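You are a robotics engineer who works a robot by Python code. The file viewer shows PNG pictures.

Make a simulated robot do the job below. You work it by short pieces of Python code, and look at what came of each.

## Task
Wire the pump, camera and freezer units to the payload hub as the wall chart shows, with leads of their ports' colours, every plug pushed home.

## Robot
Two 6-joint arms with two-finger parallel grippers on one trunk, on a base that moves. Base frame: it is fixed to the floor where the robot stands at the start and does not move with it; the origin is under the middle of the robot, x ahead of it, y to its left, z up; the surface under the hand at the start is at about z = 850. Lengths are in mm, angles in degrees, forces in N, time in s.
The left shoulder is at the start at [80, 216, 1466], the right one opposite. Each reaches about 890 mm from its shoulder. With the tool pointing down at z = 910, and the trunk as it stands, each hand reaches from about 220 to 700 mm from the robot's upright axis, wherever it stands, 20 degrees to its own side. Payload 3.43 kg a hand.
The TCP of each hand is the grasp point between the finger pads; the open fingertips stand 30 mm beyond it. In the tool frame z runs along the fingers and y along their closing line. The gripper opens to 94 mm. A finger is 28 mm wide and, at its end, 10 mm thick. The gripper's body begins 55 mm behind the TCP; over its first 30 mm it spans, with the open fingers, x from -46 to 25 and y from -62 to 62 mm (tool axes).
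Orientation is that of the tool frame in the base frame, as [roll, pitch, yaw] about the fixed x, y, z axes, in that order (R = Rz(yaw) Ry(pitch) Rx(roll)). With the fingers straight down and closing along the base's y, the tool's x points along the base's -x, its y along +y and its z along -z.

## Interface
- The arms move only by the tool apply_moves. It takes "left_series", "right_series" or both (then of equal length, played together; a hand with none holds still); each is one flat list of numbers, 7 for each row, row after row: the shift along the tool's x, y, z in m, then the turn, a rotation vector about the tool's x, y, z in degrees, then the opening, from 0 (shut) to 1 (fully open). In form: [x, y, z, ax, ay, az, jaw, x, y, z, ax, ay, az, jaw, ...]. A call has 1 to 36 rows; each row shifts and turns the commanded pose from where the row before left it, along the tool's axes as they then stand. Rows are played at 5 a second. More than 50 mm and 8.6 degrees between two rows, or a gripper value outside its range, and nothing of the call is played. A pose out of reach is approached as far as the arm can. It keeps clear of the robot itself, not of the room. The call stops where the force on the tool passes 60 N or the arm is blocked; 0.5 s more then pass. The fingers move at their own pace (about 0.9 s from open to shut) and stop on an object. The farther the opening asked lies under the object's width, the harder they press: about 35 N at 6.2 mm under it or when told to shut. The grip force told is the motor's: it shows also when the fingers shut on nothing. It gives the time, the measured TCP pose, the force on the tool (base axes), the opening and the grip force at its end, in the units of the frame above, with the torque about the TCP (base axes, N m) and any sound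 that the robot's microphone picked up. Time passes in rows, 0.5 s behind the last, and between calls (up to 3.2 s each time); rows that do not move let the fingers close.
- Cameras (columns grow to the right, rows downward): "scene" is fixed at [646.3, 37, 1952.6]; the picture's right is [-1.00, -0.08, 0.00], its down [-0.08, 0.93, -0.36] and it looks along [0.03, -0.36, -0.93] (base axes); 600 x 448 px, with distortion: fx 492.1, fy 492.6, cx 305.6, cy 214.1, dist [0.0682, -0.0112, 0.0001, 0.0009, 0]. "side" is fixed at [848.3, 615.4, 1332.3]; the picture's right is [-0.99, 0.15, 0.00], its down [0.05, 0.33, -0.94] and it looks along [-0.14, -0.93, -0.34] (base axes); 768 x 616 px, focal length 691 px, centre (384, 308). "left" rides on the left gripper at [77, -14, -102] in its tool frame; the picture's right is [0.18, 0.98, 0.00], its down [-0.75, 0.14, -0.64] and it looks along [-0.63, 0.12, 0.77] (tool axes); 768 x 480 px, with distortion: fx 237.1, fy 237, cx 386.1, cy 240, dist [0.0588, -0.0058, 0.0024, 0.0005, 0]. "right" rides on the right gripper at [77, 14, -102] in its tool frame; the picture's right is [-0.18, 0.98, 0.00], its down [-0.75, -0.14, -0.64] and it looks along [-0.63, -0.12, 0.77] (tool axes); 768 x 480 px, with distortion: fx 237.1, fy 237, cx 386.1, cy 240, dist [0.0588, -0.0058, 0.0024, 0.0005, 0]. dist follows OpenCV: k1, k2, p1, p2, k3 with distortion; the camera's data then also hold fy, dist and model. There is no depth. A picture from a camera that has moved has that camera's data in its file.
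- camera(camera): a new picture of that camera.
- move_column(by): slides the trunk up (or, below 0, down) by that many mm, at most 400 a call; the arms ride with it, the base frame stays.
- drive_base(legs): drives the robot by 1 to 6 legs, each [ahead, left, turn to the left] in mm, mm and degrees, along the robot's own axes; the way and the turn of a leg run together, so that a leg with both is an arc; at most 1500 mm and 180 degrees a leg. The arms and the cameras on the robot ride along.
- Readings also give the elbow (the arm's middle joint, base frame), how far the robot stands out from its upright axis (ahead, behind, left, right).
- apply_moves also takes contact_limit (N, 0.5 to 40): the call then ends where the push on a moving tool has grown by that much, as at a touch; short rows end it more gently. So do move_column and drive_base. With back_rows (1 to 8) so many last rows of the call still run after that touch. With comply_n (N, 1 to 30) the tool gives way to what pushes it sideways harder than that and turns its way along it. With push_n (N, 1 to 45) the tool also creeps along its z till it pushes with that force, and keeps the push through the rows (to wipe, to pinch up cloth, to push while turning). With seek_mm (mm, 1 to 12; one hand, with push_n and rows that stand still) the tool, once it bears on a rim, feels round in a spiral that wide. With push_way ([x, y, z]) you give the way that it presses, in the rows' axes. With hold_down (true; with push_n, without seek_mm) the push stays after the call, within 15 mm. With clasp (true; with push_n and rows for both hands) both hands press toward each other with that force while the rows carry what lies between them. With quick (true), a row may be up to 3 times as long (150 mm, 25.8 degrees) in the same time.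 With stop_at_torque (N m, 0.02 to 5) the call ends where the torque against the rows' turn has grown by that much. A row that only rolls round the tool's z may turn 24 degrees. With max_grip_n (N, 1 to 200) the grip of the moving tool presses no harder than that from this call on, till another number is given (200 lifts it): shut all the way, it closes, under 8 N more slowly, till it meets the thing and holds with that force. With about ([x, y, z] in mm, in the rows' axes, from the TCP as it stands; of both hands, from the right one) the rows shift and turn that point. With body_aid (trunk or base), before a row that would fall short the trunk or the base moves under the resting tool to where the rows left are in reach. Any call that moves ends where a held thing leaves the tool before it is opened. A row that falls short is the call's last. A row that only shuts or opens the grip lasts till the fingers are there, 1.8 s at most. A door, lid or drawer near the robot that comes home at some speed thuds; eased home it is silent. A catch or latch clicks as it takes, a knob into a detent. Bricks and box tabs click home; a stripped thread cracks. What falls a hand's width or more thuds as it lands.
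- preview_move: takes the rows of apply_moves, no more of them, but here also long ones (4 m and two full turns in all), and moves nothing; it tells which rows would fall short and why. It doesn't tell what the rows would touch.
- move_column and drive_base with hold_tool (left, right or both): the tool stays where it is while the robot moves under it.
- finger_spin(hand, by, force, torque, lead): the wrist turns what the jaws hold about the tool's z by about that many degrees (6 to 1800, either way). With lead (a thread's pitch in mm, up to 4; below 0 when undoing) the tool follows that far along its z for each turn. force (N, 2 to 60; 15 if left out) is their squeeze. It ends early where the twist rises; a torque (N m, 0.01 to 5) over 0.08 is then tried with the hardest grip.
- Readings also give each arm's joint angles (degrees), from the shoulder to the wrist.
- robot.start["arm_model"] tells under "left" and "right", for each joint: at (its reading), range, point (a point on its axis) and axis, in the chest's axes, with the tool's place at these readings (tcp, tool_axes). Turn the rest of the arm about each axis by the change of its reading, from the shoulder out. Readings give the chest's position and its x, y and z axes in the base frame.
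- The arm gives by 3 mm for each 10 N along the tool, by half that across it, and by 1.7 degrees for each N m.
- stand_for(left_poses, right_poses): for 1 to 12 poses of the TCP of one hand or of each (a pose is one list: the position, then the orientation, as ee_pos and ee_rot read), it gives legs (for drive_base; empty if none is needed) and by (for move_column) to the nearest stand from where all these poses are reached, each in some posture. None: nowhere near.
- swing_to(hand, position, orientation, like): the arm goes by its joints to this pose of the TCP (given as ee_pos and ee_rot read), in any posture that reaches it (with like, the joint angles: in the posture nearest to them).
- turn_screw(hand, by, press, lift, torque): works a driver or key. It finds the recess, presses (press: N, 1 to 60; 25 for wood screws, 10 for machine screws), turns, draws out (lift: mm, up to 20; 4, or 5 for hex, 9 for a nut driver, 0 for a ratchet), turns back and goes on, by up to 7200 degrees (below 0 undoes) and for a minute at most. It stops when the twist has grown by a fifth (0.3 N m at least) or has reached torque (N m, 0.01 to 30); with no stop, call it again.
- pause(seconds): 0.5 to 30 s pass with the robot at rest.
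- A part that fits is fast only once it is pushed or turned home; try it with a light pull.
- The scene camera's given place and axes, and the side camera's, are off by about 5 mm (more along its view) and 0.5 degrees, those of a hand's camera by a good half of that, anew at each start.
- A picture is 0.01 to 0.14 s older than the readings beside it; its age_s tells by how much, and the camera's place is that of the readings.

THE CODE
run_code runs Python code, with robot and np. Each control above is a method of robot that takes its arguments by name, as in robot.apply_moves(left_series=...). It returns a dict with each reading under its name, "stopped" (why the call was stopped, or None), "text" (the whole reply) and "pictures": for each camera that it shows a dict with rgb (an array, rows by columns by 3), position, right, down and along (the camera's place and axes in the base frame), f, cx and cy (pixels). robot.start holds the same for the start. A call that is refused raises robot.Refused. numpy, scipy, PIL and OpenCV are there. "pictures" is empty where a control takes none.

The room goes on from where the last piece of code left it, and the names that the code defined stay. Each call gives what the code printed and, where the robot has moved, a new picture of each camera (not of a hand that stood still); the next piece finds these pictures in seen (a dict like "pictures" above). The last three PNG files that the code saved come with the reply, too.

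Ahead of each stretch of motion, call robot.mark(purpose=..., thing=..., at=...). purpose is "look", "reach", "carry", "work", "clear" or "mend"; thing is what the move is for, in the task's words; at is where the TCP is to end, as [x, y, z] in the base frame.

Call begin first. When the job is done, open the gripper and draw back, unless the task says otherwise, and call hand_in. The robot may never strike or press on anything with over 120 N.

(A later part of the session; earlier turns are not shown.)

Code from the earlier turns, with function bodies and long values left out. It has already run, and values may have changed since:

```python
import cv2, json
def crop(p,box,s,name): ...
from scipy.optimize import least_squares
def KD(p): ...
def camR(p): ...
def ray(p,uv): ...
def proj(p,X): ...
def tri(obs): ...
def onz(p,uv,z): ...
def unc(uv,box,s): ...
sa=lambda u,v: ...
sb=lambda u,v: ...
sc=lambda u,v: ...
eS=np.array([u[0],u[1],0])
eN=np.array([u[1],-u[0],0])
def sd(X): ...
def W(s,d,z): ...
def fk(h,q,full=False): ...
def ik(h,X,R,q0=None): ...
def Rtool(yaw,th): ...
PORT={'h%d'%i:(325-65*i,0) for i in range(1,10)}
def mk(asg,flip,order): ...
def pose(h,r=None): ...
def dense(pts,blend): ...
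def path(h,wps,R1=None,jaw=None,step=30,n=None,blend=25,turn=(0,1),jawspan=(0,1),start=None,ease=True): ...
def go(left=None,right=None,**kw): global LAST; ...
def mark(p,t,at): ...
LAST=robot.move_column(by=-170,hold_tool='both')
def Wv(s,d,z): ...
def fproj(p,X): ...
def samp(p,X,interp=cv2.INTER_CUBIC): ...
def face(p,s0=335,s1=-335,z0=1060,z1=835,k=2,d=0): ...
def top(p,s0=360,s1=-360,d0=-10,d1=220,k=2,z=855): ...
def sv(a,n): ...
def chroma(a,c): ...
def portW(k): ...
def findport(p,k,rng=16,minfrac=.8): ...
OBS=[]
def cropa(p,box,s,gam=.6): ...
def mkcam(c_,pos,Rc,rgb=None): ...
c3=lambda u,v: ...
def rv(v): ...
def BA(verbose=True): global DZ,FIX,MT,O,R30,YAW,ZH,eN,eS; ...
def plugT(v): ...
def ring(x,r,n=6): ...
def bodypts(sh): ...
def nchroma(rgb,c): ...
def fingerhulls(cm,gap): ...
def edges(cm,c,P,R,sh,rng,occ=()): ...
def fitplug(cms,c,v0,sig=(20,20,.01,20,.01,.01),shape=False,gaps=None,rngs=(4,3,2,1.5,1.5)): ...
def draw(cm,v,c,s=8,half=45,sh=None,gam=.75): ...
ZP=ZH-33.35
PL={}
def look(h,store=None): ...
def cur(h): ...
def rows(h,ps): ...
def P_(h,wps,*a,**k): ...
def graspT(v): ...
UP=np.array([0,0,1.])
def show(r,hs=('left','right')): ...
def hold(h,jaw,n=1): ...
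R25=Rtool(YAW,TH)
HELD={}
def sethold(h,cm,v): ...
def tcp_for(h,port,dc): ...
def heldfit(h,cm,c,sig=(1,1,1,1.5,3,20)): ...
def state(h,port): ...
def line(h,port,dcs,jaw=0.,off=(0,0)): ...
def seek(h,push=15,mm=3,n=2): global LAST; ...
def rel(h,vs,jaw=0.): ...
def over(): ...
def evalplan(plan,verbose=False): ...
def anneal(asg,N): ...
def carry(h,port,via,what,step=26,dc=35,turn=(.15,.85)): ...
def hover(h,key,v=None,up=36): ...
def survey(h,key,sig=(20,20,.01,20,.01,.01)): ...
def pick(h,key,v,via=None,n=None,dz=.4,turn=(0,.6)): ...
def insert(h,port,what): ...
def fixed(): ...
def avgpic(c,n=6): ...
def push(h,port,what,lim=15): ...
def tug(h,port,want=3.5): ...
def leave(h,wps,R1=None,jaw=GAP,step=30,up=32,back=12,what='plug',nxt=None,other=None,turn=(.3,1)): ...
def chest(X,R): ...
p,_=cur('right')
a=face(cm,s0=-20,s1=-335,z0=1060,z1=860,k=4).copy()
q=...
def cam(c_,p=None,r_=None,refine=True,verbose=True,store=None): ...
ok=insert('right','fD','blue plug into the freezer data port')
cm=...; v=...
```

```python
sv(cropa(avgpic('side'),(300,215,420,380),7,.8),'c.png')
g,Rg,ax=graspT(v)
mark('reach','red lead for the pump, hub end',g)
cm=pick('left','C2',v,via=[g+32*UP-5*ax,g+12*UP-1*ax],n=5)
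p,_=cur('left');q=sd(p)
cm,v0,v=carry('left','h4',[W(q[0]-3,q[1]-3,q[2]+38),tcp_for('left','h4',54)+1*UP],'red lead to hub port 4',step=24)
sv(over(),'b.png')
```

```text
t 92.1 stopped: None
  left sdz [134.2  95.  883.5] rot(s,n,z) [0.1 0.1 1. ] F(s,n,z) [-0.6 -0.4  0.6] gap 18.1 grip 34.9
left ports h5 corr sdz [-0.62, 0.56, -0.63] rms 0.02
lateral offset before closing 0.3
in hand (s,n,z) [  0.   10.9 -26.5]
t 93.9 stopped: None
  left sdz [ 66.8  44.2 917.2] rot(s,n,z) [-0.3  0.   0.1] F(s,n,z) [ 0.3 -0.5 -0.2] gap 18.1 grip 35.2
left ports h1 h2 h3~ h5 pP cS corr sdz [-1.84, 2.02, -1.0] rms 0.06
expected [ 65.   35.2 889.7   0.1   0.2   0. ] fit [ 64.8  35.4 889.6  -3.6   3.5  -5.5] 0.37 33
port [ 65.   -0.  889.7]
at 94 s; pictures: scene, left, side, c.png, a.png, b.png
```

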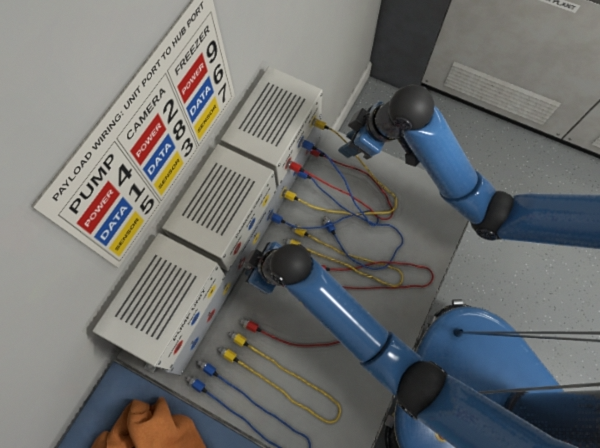

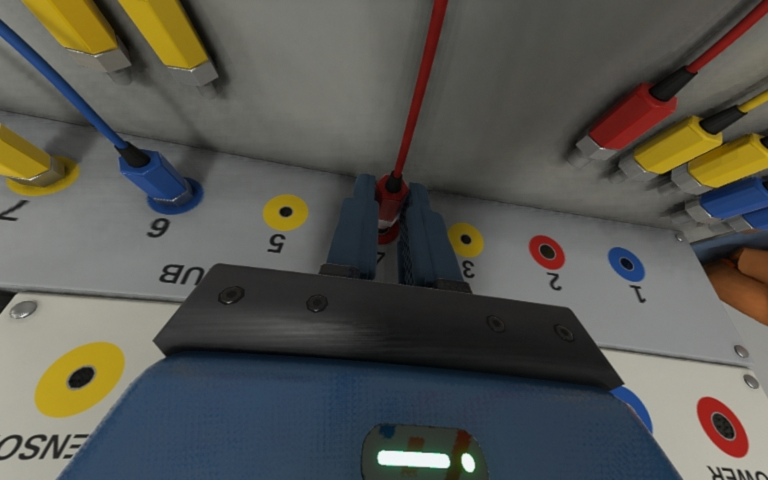

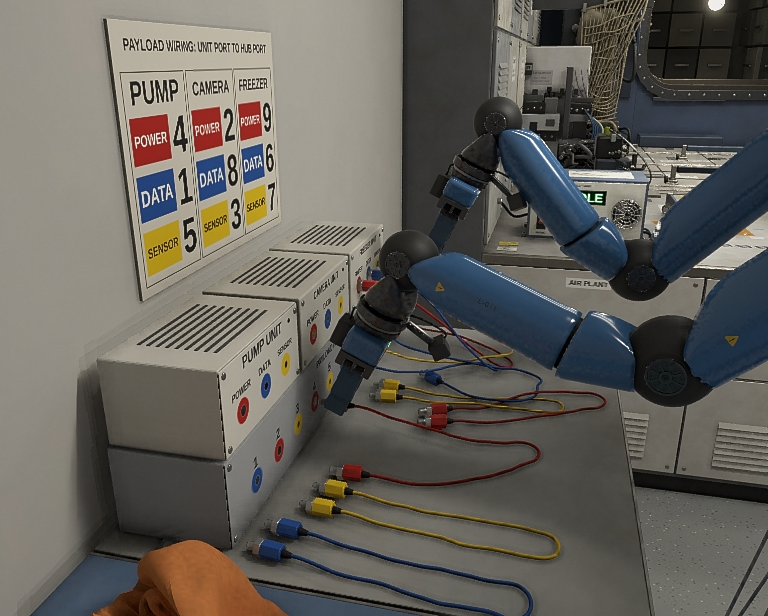

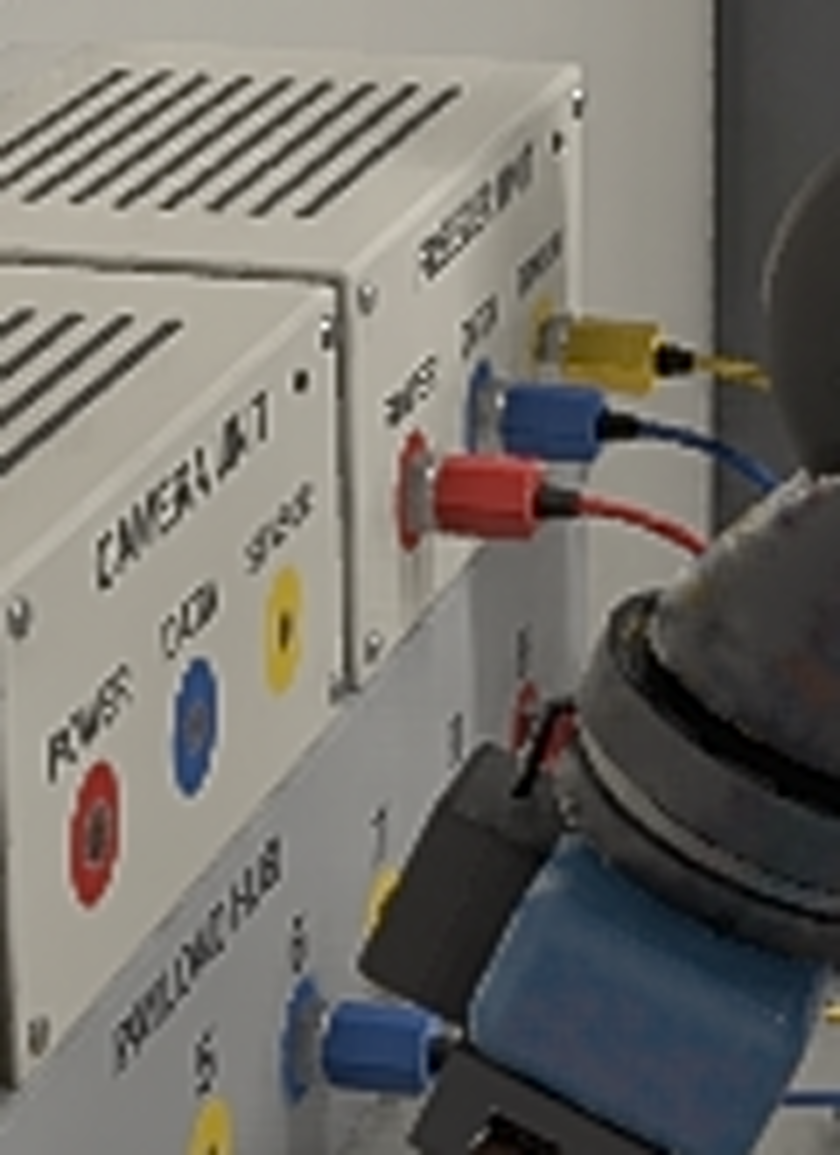

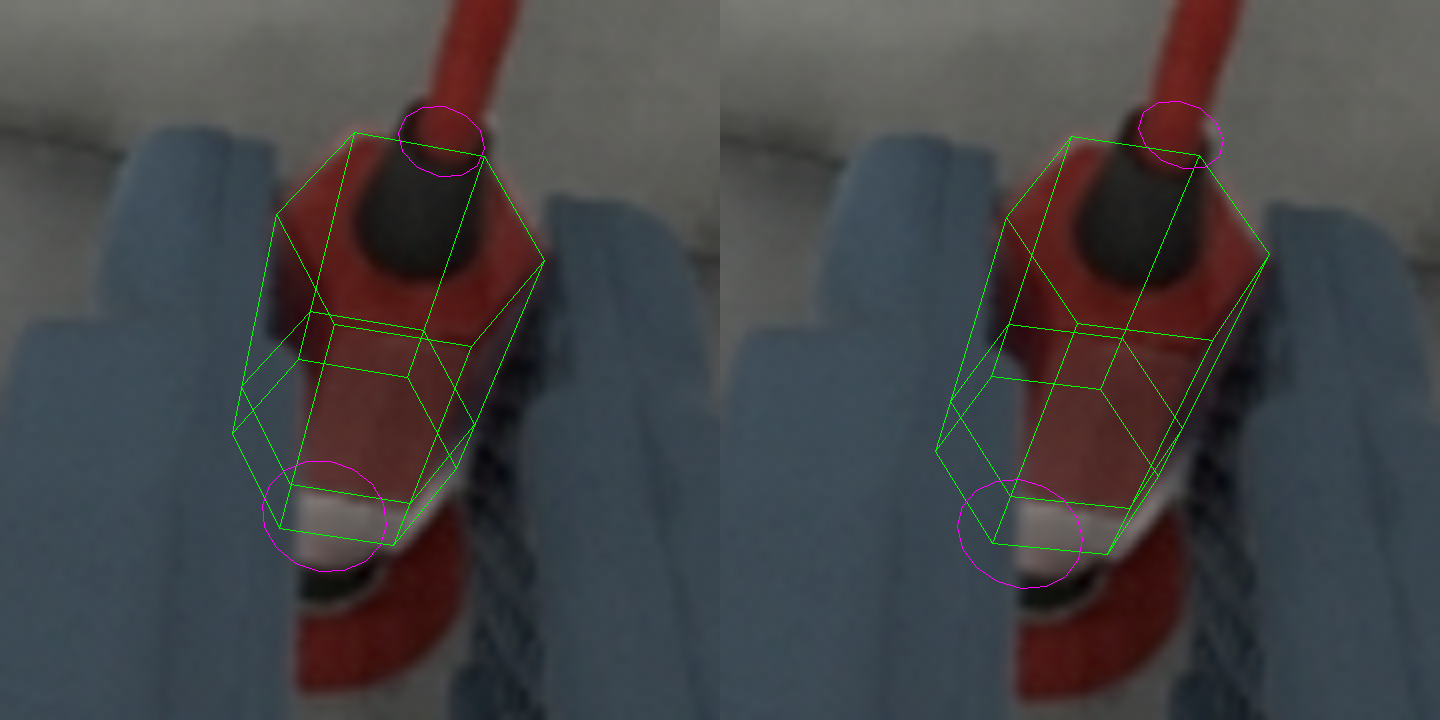

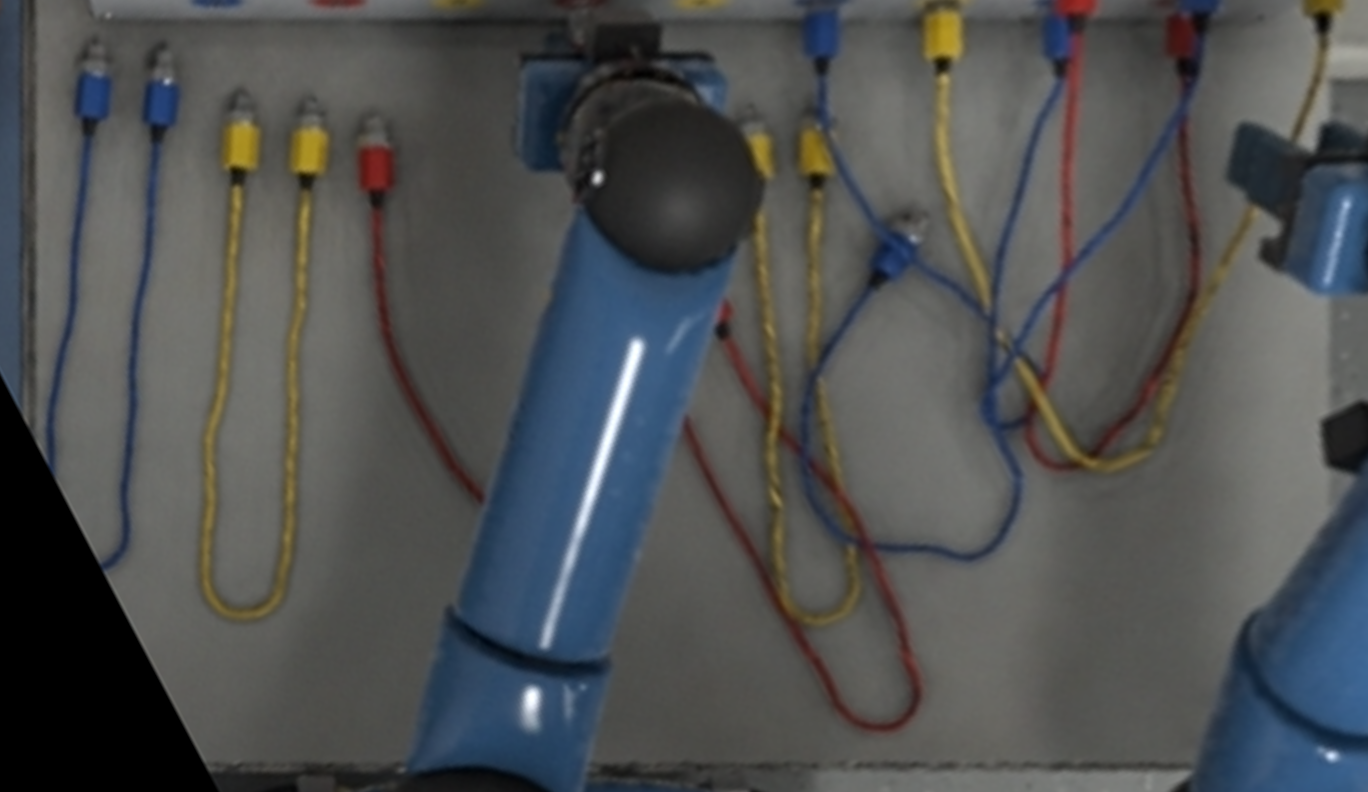

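```python
ok=insert('left','h4','red plug into hub port 4')
if ok:
    hp,Rg=hover('left','B2',[209,75.5,ZP,-3,0,0])
    leave('left',[W(175,84,950),hp],Rg,what='red plug in hub port 4',nxt='yellow lead for the camera, hub end',step=32)
    cm,v=survey('left','B2')
```

```text
t 96.2 stopped: stopped in row 9 (left hand): the force on the tool changed by as much as was asked; the commanded pose now lies on the row's line, as far along as the tool got
  left sdz [ 66.1  28.1 917.2] rot(s,n,z) [ 0.7  0.3 -0.1] F(s,n,z) [ 1.3 -4.1  1.9] gap 18.1 grip 35.6
   ['heard: snap', "stopped in row 9 (left hand): the force on the tool changed by as much as was asked; the commanded pose now lies on the row's line, as far along as the tool got"]
left ports h1 h2 h3 h5 pD~ corr sdz [-1.36, 1.15, -0.34] rms 0.09
plug centre rel. port (s,d,z) [-0.1 18.7  0.5]
t 97.1 stopped: None
  left sdz [ 66.2  28.6 916.7] rot(s,n,z) [-0.2  0.1  0.1] F(s,n,z) [ 1.1  3.7 -0.2] gap 18.1 grip 34.4
left ports h1 h2 h3 h5 corr sdz [-1.43, 1.09, -0.41] rms 0.04
plug centre rel. port (s,d,z) [-0.2 18.7  0.1]
pull 3.7 N, moved 0.4 mm HOLDS
t 98.0 stopped: None
  left sdz [ 63.7  28.4 916.3] rot(s,n,z) [ 0.  -0.1 -0.2] F(s,n,z) [ 0.3 -0.   0.7] gap 27.9 grip 0.0
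t 100.1 stopped: None
  left sdz [210.9  92.2 918.9] rot(s,n,z) [-0.2  0.2 -2.7] F(s,n,z) [-0.9  0.2  0.3] gap 27.9 grip 0.0
left ports h3 h5 corr sdz [-0.09, 0.26, -0.13] rms 0.01
B2 was [208.9  75.5 856.3  -3.3] now [209.3  76.  856.3  -3.7] 0.49 81
at 100 s; pictures: scene, left, side, a.png, b.png
```

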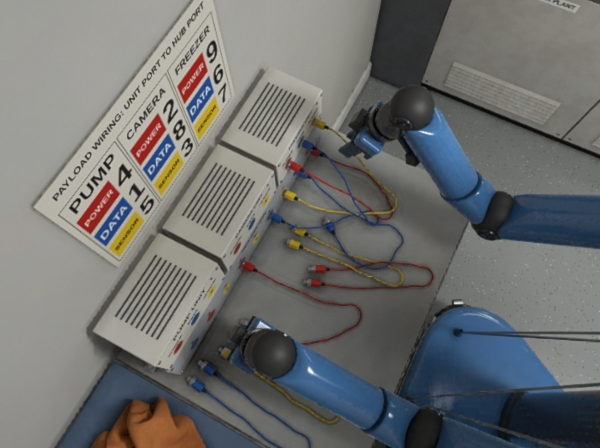

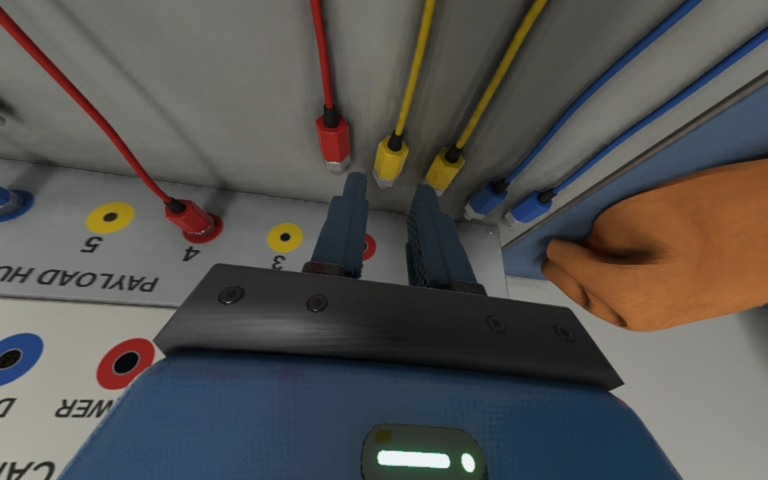

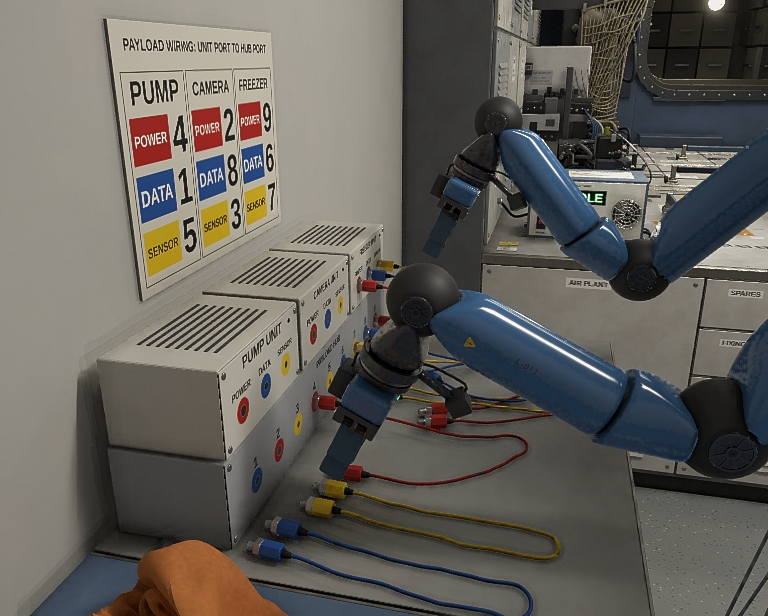

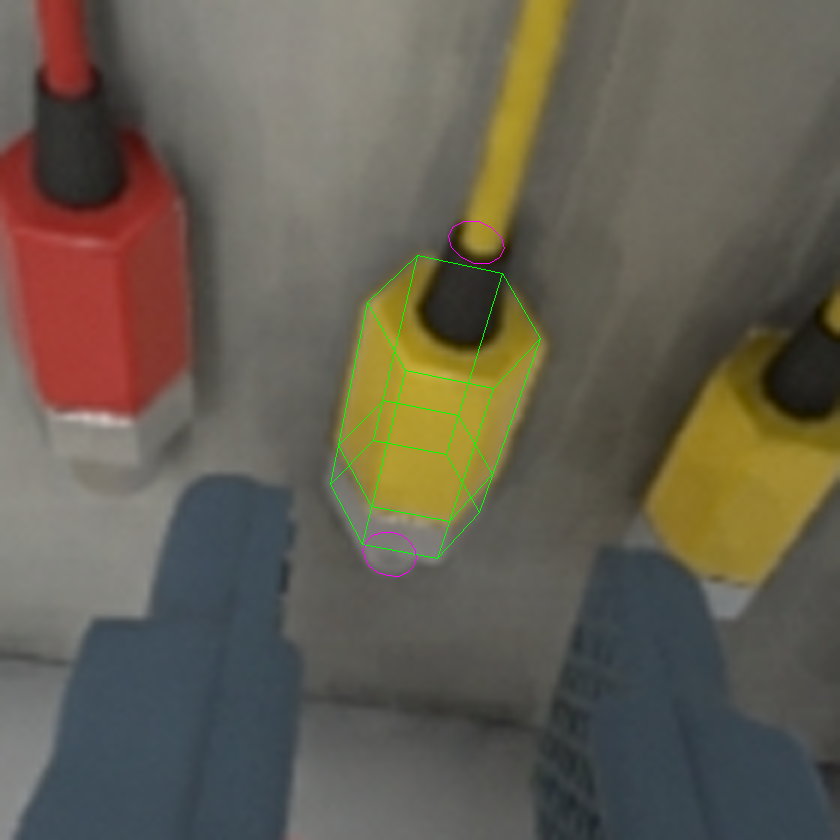

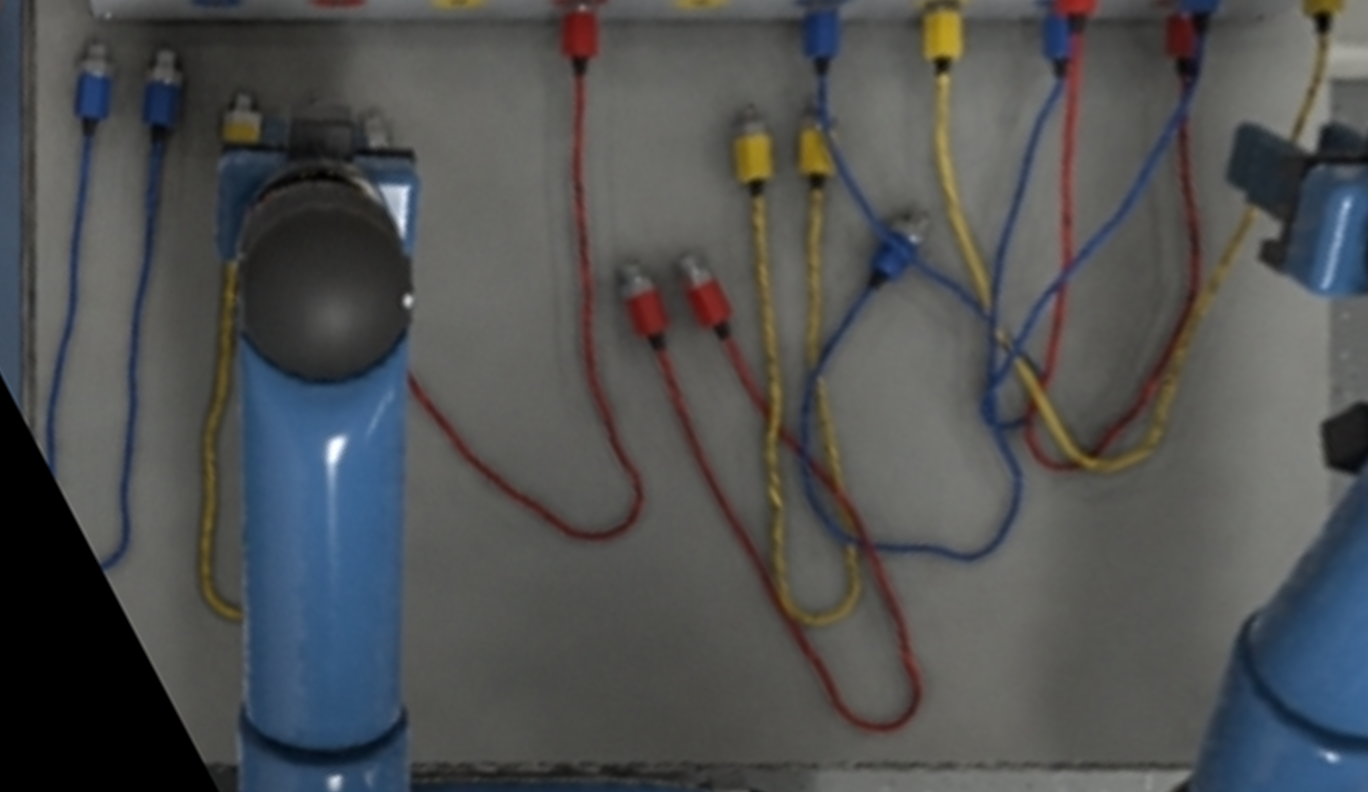

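```python
cm=pick('left','B2',v)
p,_=cur('left');q=sd(p)
cm,v0,v=carry('left','h3',[W(q[0]-2,q[1]-2,q[2]+48),W(140,68,928),tcp_for('left','h3',50)+1*UP],'yellow lead to hub port 3',step=24)
sv(over(),'b.png')
```

```text
t 101.9 stopped: None
  left sdz [209.9  85.7 883.3] rot(s,n,z) [ 0.3  0.1 -3.9] F(s,n,z) [-1.4  0.5 -0.4] gap 17.8 grip 35.0
left ports h4~ h5 cP~ corr sdz [0.21, 0.13, -0.52] rms 0.06
lateral offset before closing -0.1
in hand (s,n,z) [ -0.   10.  -26.4]
t 103.9 stopped: None
  left sdz [131.6  43.3 918. ] rot(s,n,z) [-0.2 -0.1 -0.2] F(s,n,z) [ 0.4  0.  -0.3] gap 17.8 grip 35.3
left ports h1 h2 h5 cD corr sdz [-0.9, 1.5, -0.58] rms 0.07
expected [130.6  34.8 891.   -0.2   0.1   0. ] fit [130.4  35.2 891.6  -3.3   5.9   1.1] 0.36 29
port [130.    0.  889.7]
at 104 s; pictures: scene, left, side, a.png, b.png
```

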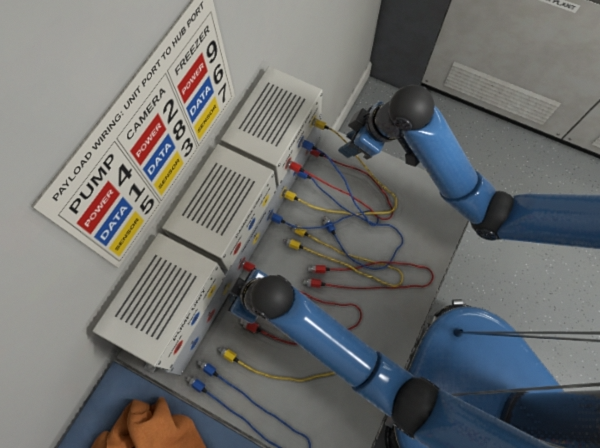

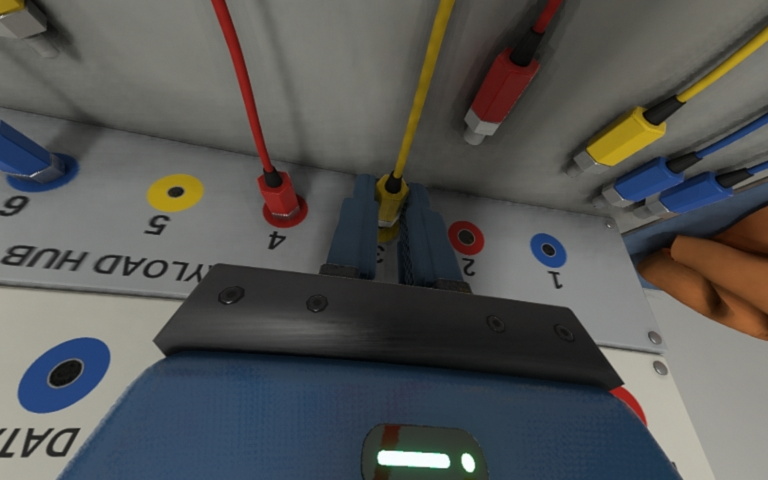

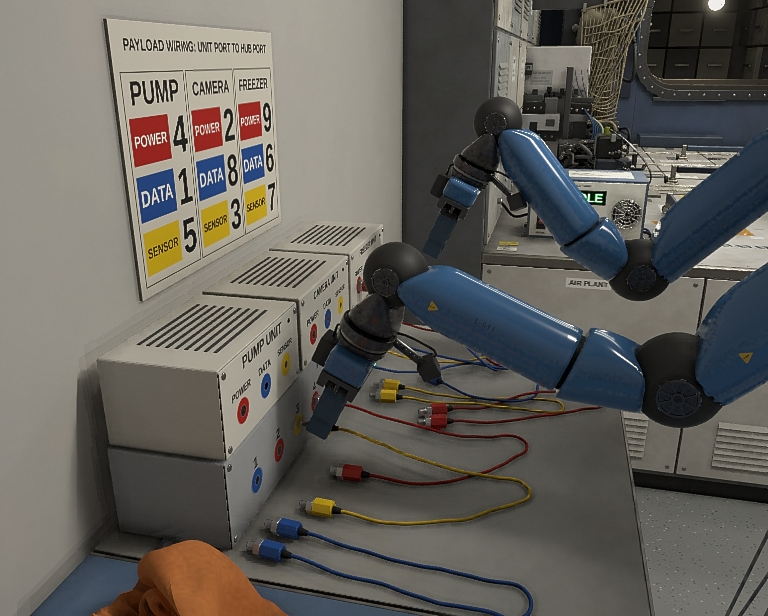

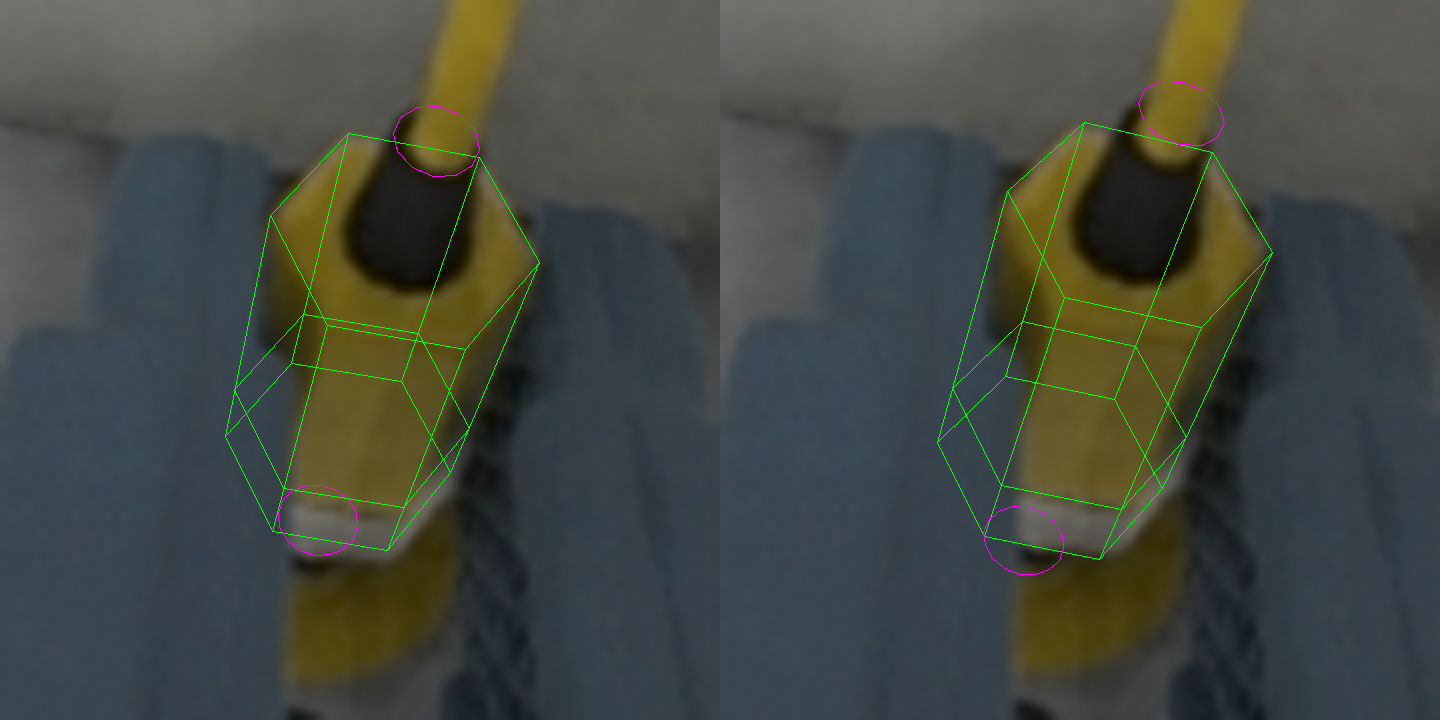

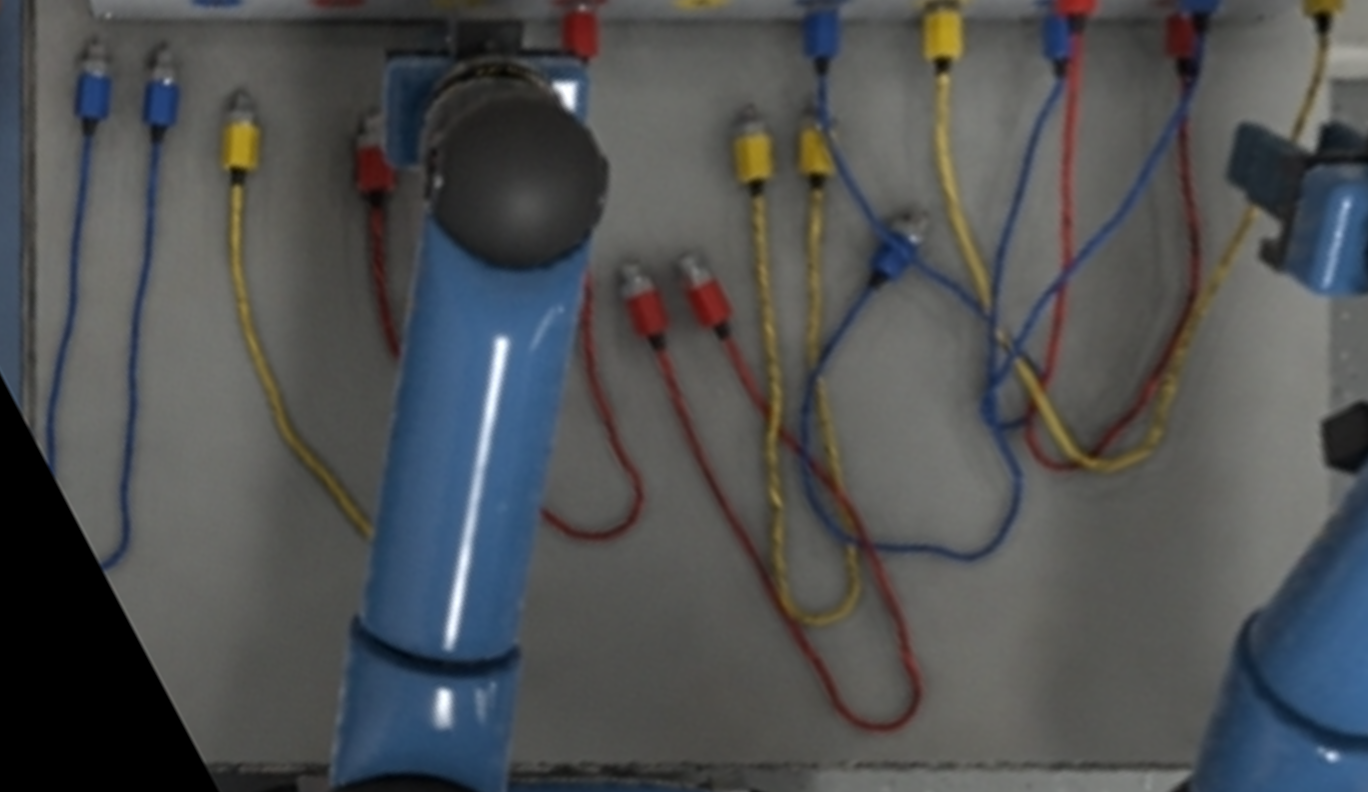

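```python
HELD['left']=HELD['left']+R25.T@(.4*eN+.2*UP)
ok=insert('left','h3','yellow plug into hub port 3')
if ok:
    hp,Rg=hover('left','E1')
    print(ik('left',*chest(*graspT(PL['E1'])[:2]),LAST['left_joint angles']))
    leave('left',[W(55,145,955),hp],Rg,what='yellow plug in hub port 3',nxt='red lead for the camera, hub end',step=32)
    cm,v=survey('left','E1')
```

```text
t 106.2 stopped: stopped in row 9 (left hand): the force on the tool changed by as much as was asked; the commanded pose now lies on the row's line, as far along as the tool got
  left sdz [128.8  28.5 916.3] rot(s,n,z) [ 0.6 -0.2 -0.1] F(s,n,z) [-0.  -3.5  1.8] gap 17.8 grip 35.0
   ['heard: snap', "stopped in row 9 (left hand): the force on the tool changed by as much as was asked; the commanded pose now lies on the row's line, as far along as the tool got"]
left ports h1 h2 h5 pP~ corr sdz [1.17, 1.18, 0.18] rms 0.08
plug centre rel. port (s,d,z) [-0.1 19.5  0.5]
t 107.0 stopped: None
  left sdz [128.7  28.8 915.9] rot(s,n,z) [-0.1  0.1  0.1] F(s,n,z) [-0.4  2.1  2.9] gap 17.8 grip 35.1
left ports h1 h2 h5 pP~ corr sdz [0.89, 1.21, 0.14] rms 0.01
plug centre rel. port (s,d,z) [-0.3 19.5  0.2]
pull 2.1 N, moved 0.3 mm HOLDS
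(array([-26.7,  21.9,   0. ,  91.8, -17.8, -95.6,  41.6]), np.float64(2.609573877130051e-13))
t 108.1 stopped: None
  left sdz [130.2  28.7 915.4] rot(s,n,z) [-0.1  0.1  0.1] F(s,n,z) [ 0.3  0.5 -1. ] gap 28.1 grip 0.0
t 110.3 stopped: None
  left sdz [ 15.5 178.2 919.5] rot(s,n,z) [ 0.1 -0.1 19.4] F(s,n,z) [-0.4  0.4 -0.2] gap 28.1 grip 0.0
E1 was [ 21.1 164.2 856.3  19.4] now [ 23.8 163.  856.3  19.3] 0.37 79
at 110 s; pictures: scene, left, side, a.png, b.png
```

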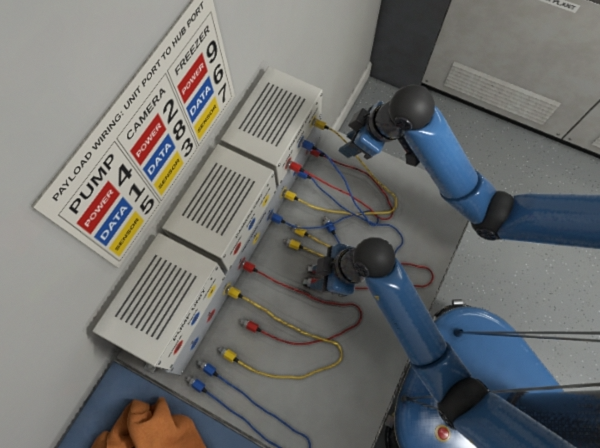

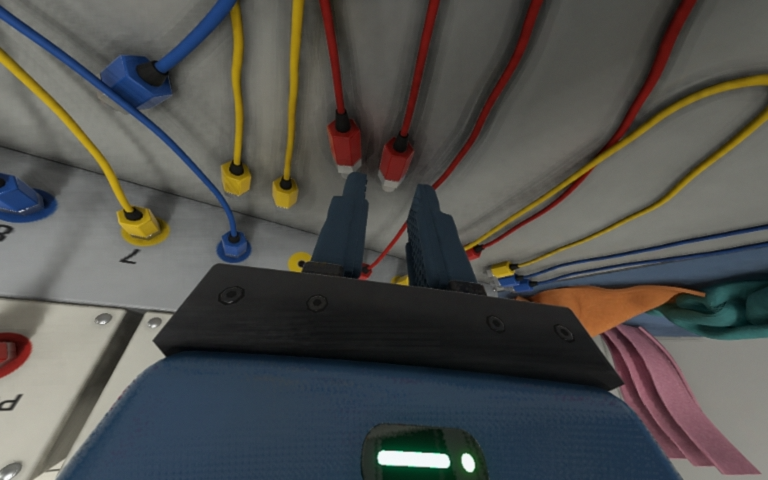

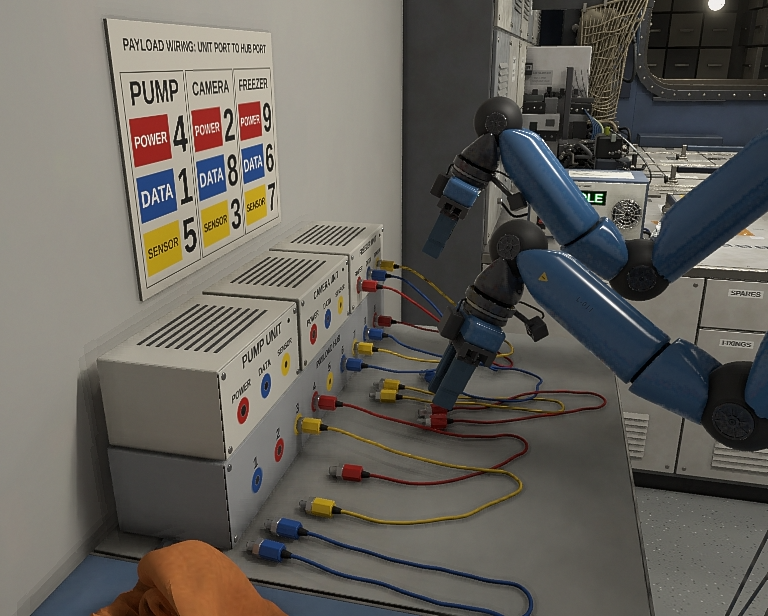

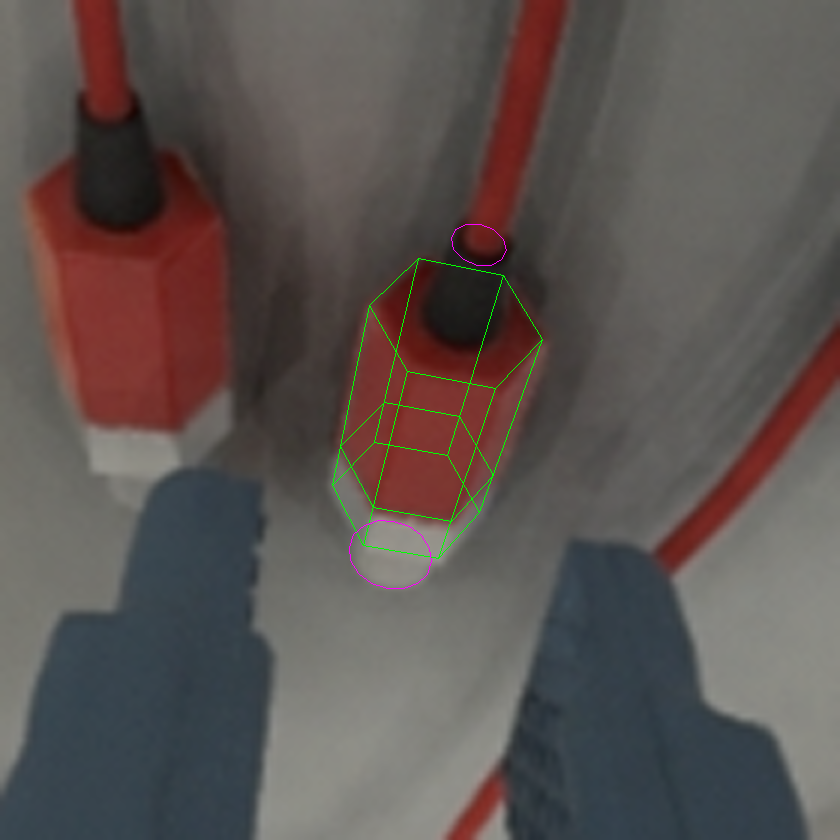

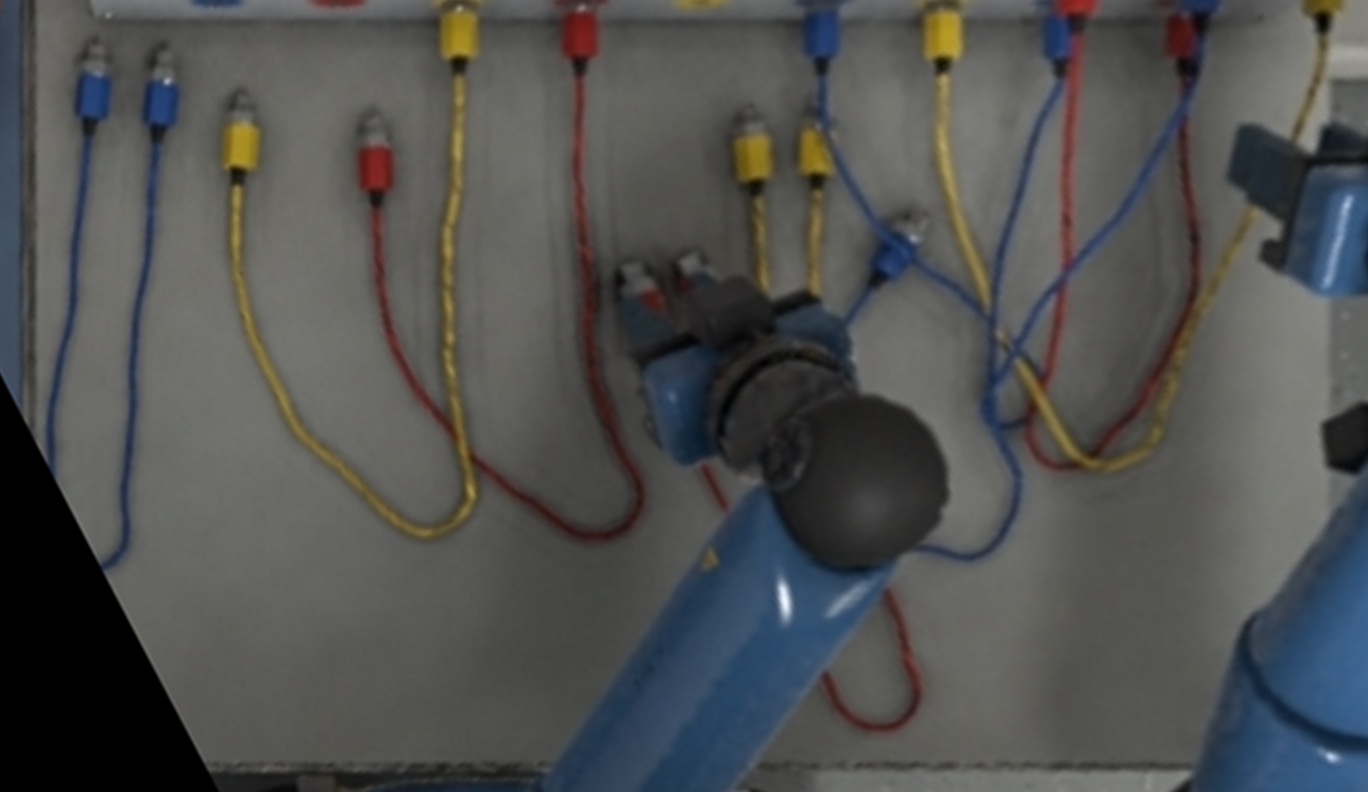

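```python
cm=pick('left','E1',v)
p,_=cur('left');q=sd(p)
cm,v0,v=carry('left','h2',[W(q[0]+8,q[1]-5,q[2]+55),W(120,120,945),W(190,72,932),tcp_for('left','h2',50)+1*UP],'red lead to hub port 2',step=20)
sv(over(),'b.png')
```

```text
t 112.0 stopped: None
  left sdz [ 19.3 176.1 883.1] rot(s,n,z) [ 0.1 -0.  19.3] F(s,n,z) [-0.2 -0.   1.6] gap 18.2 grip 34.9
lateral offset before closing -0.1
in hand (s,n,z) [  0.   13.8 -26.8]
t 115.9 stopped: None
  left sdz [198.   46.8 915. ] rot(s,n,z) [0.1 0.3 0.4] F(s,n,z) [-0.2  0.3 -0.9] gap 18.2 grip 34.7
left ports h5 cP~ corr sdz [-0.57, 1.36, 0.31] rms 0.04
expected [197.6  34.4 888.5   0.4  -0.1   0. ] fit [197.6  35.8 887.3  -3.8   7.   -5.1] 0.32 34
port [195.   -0.  889.7]
at 116 s; pictures: scene, left, side, a.png, b.png
```

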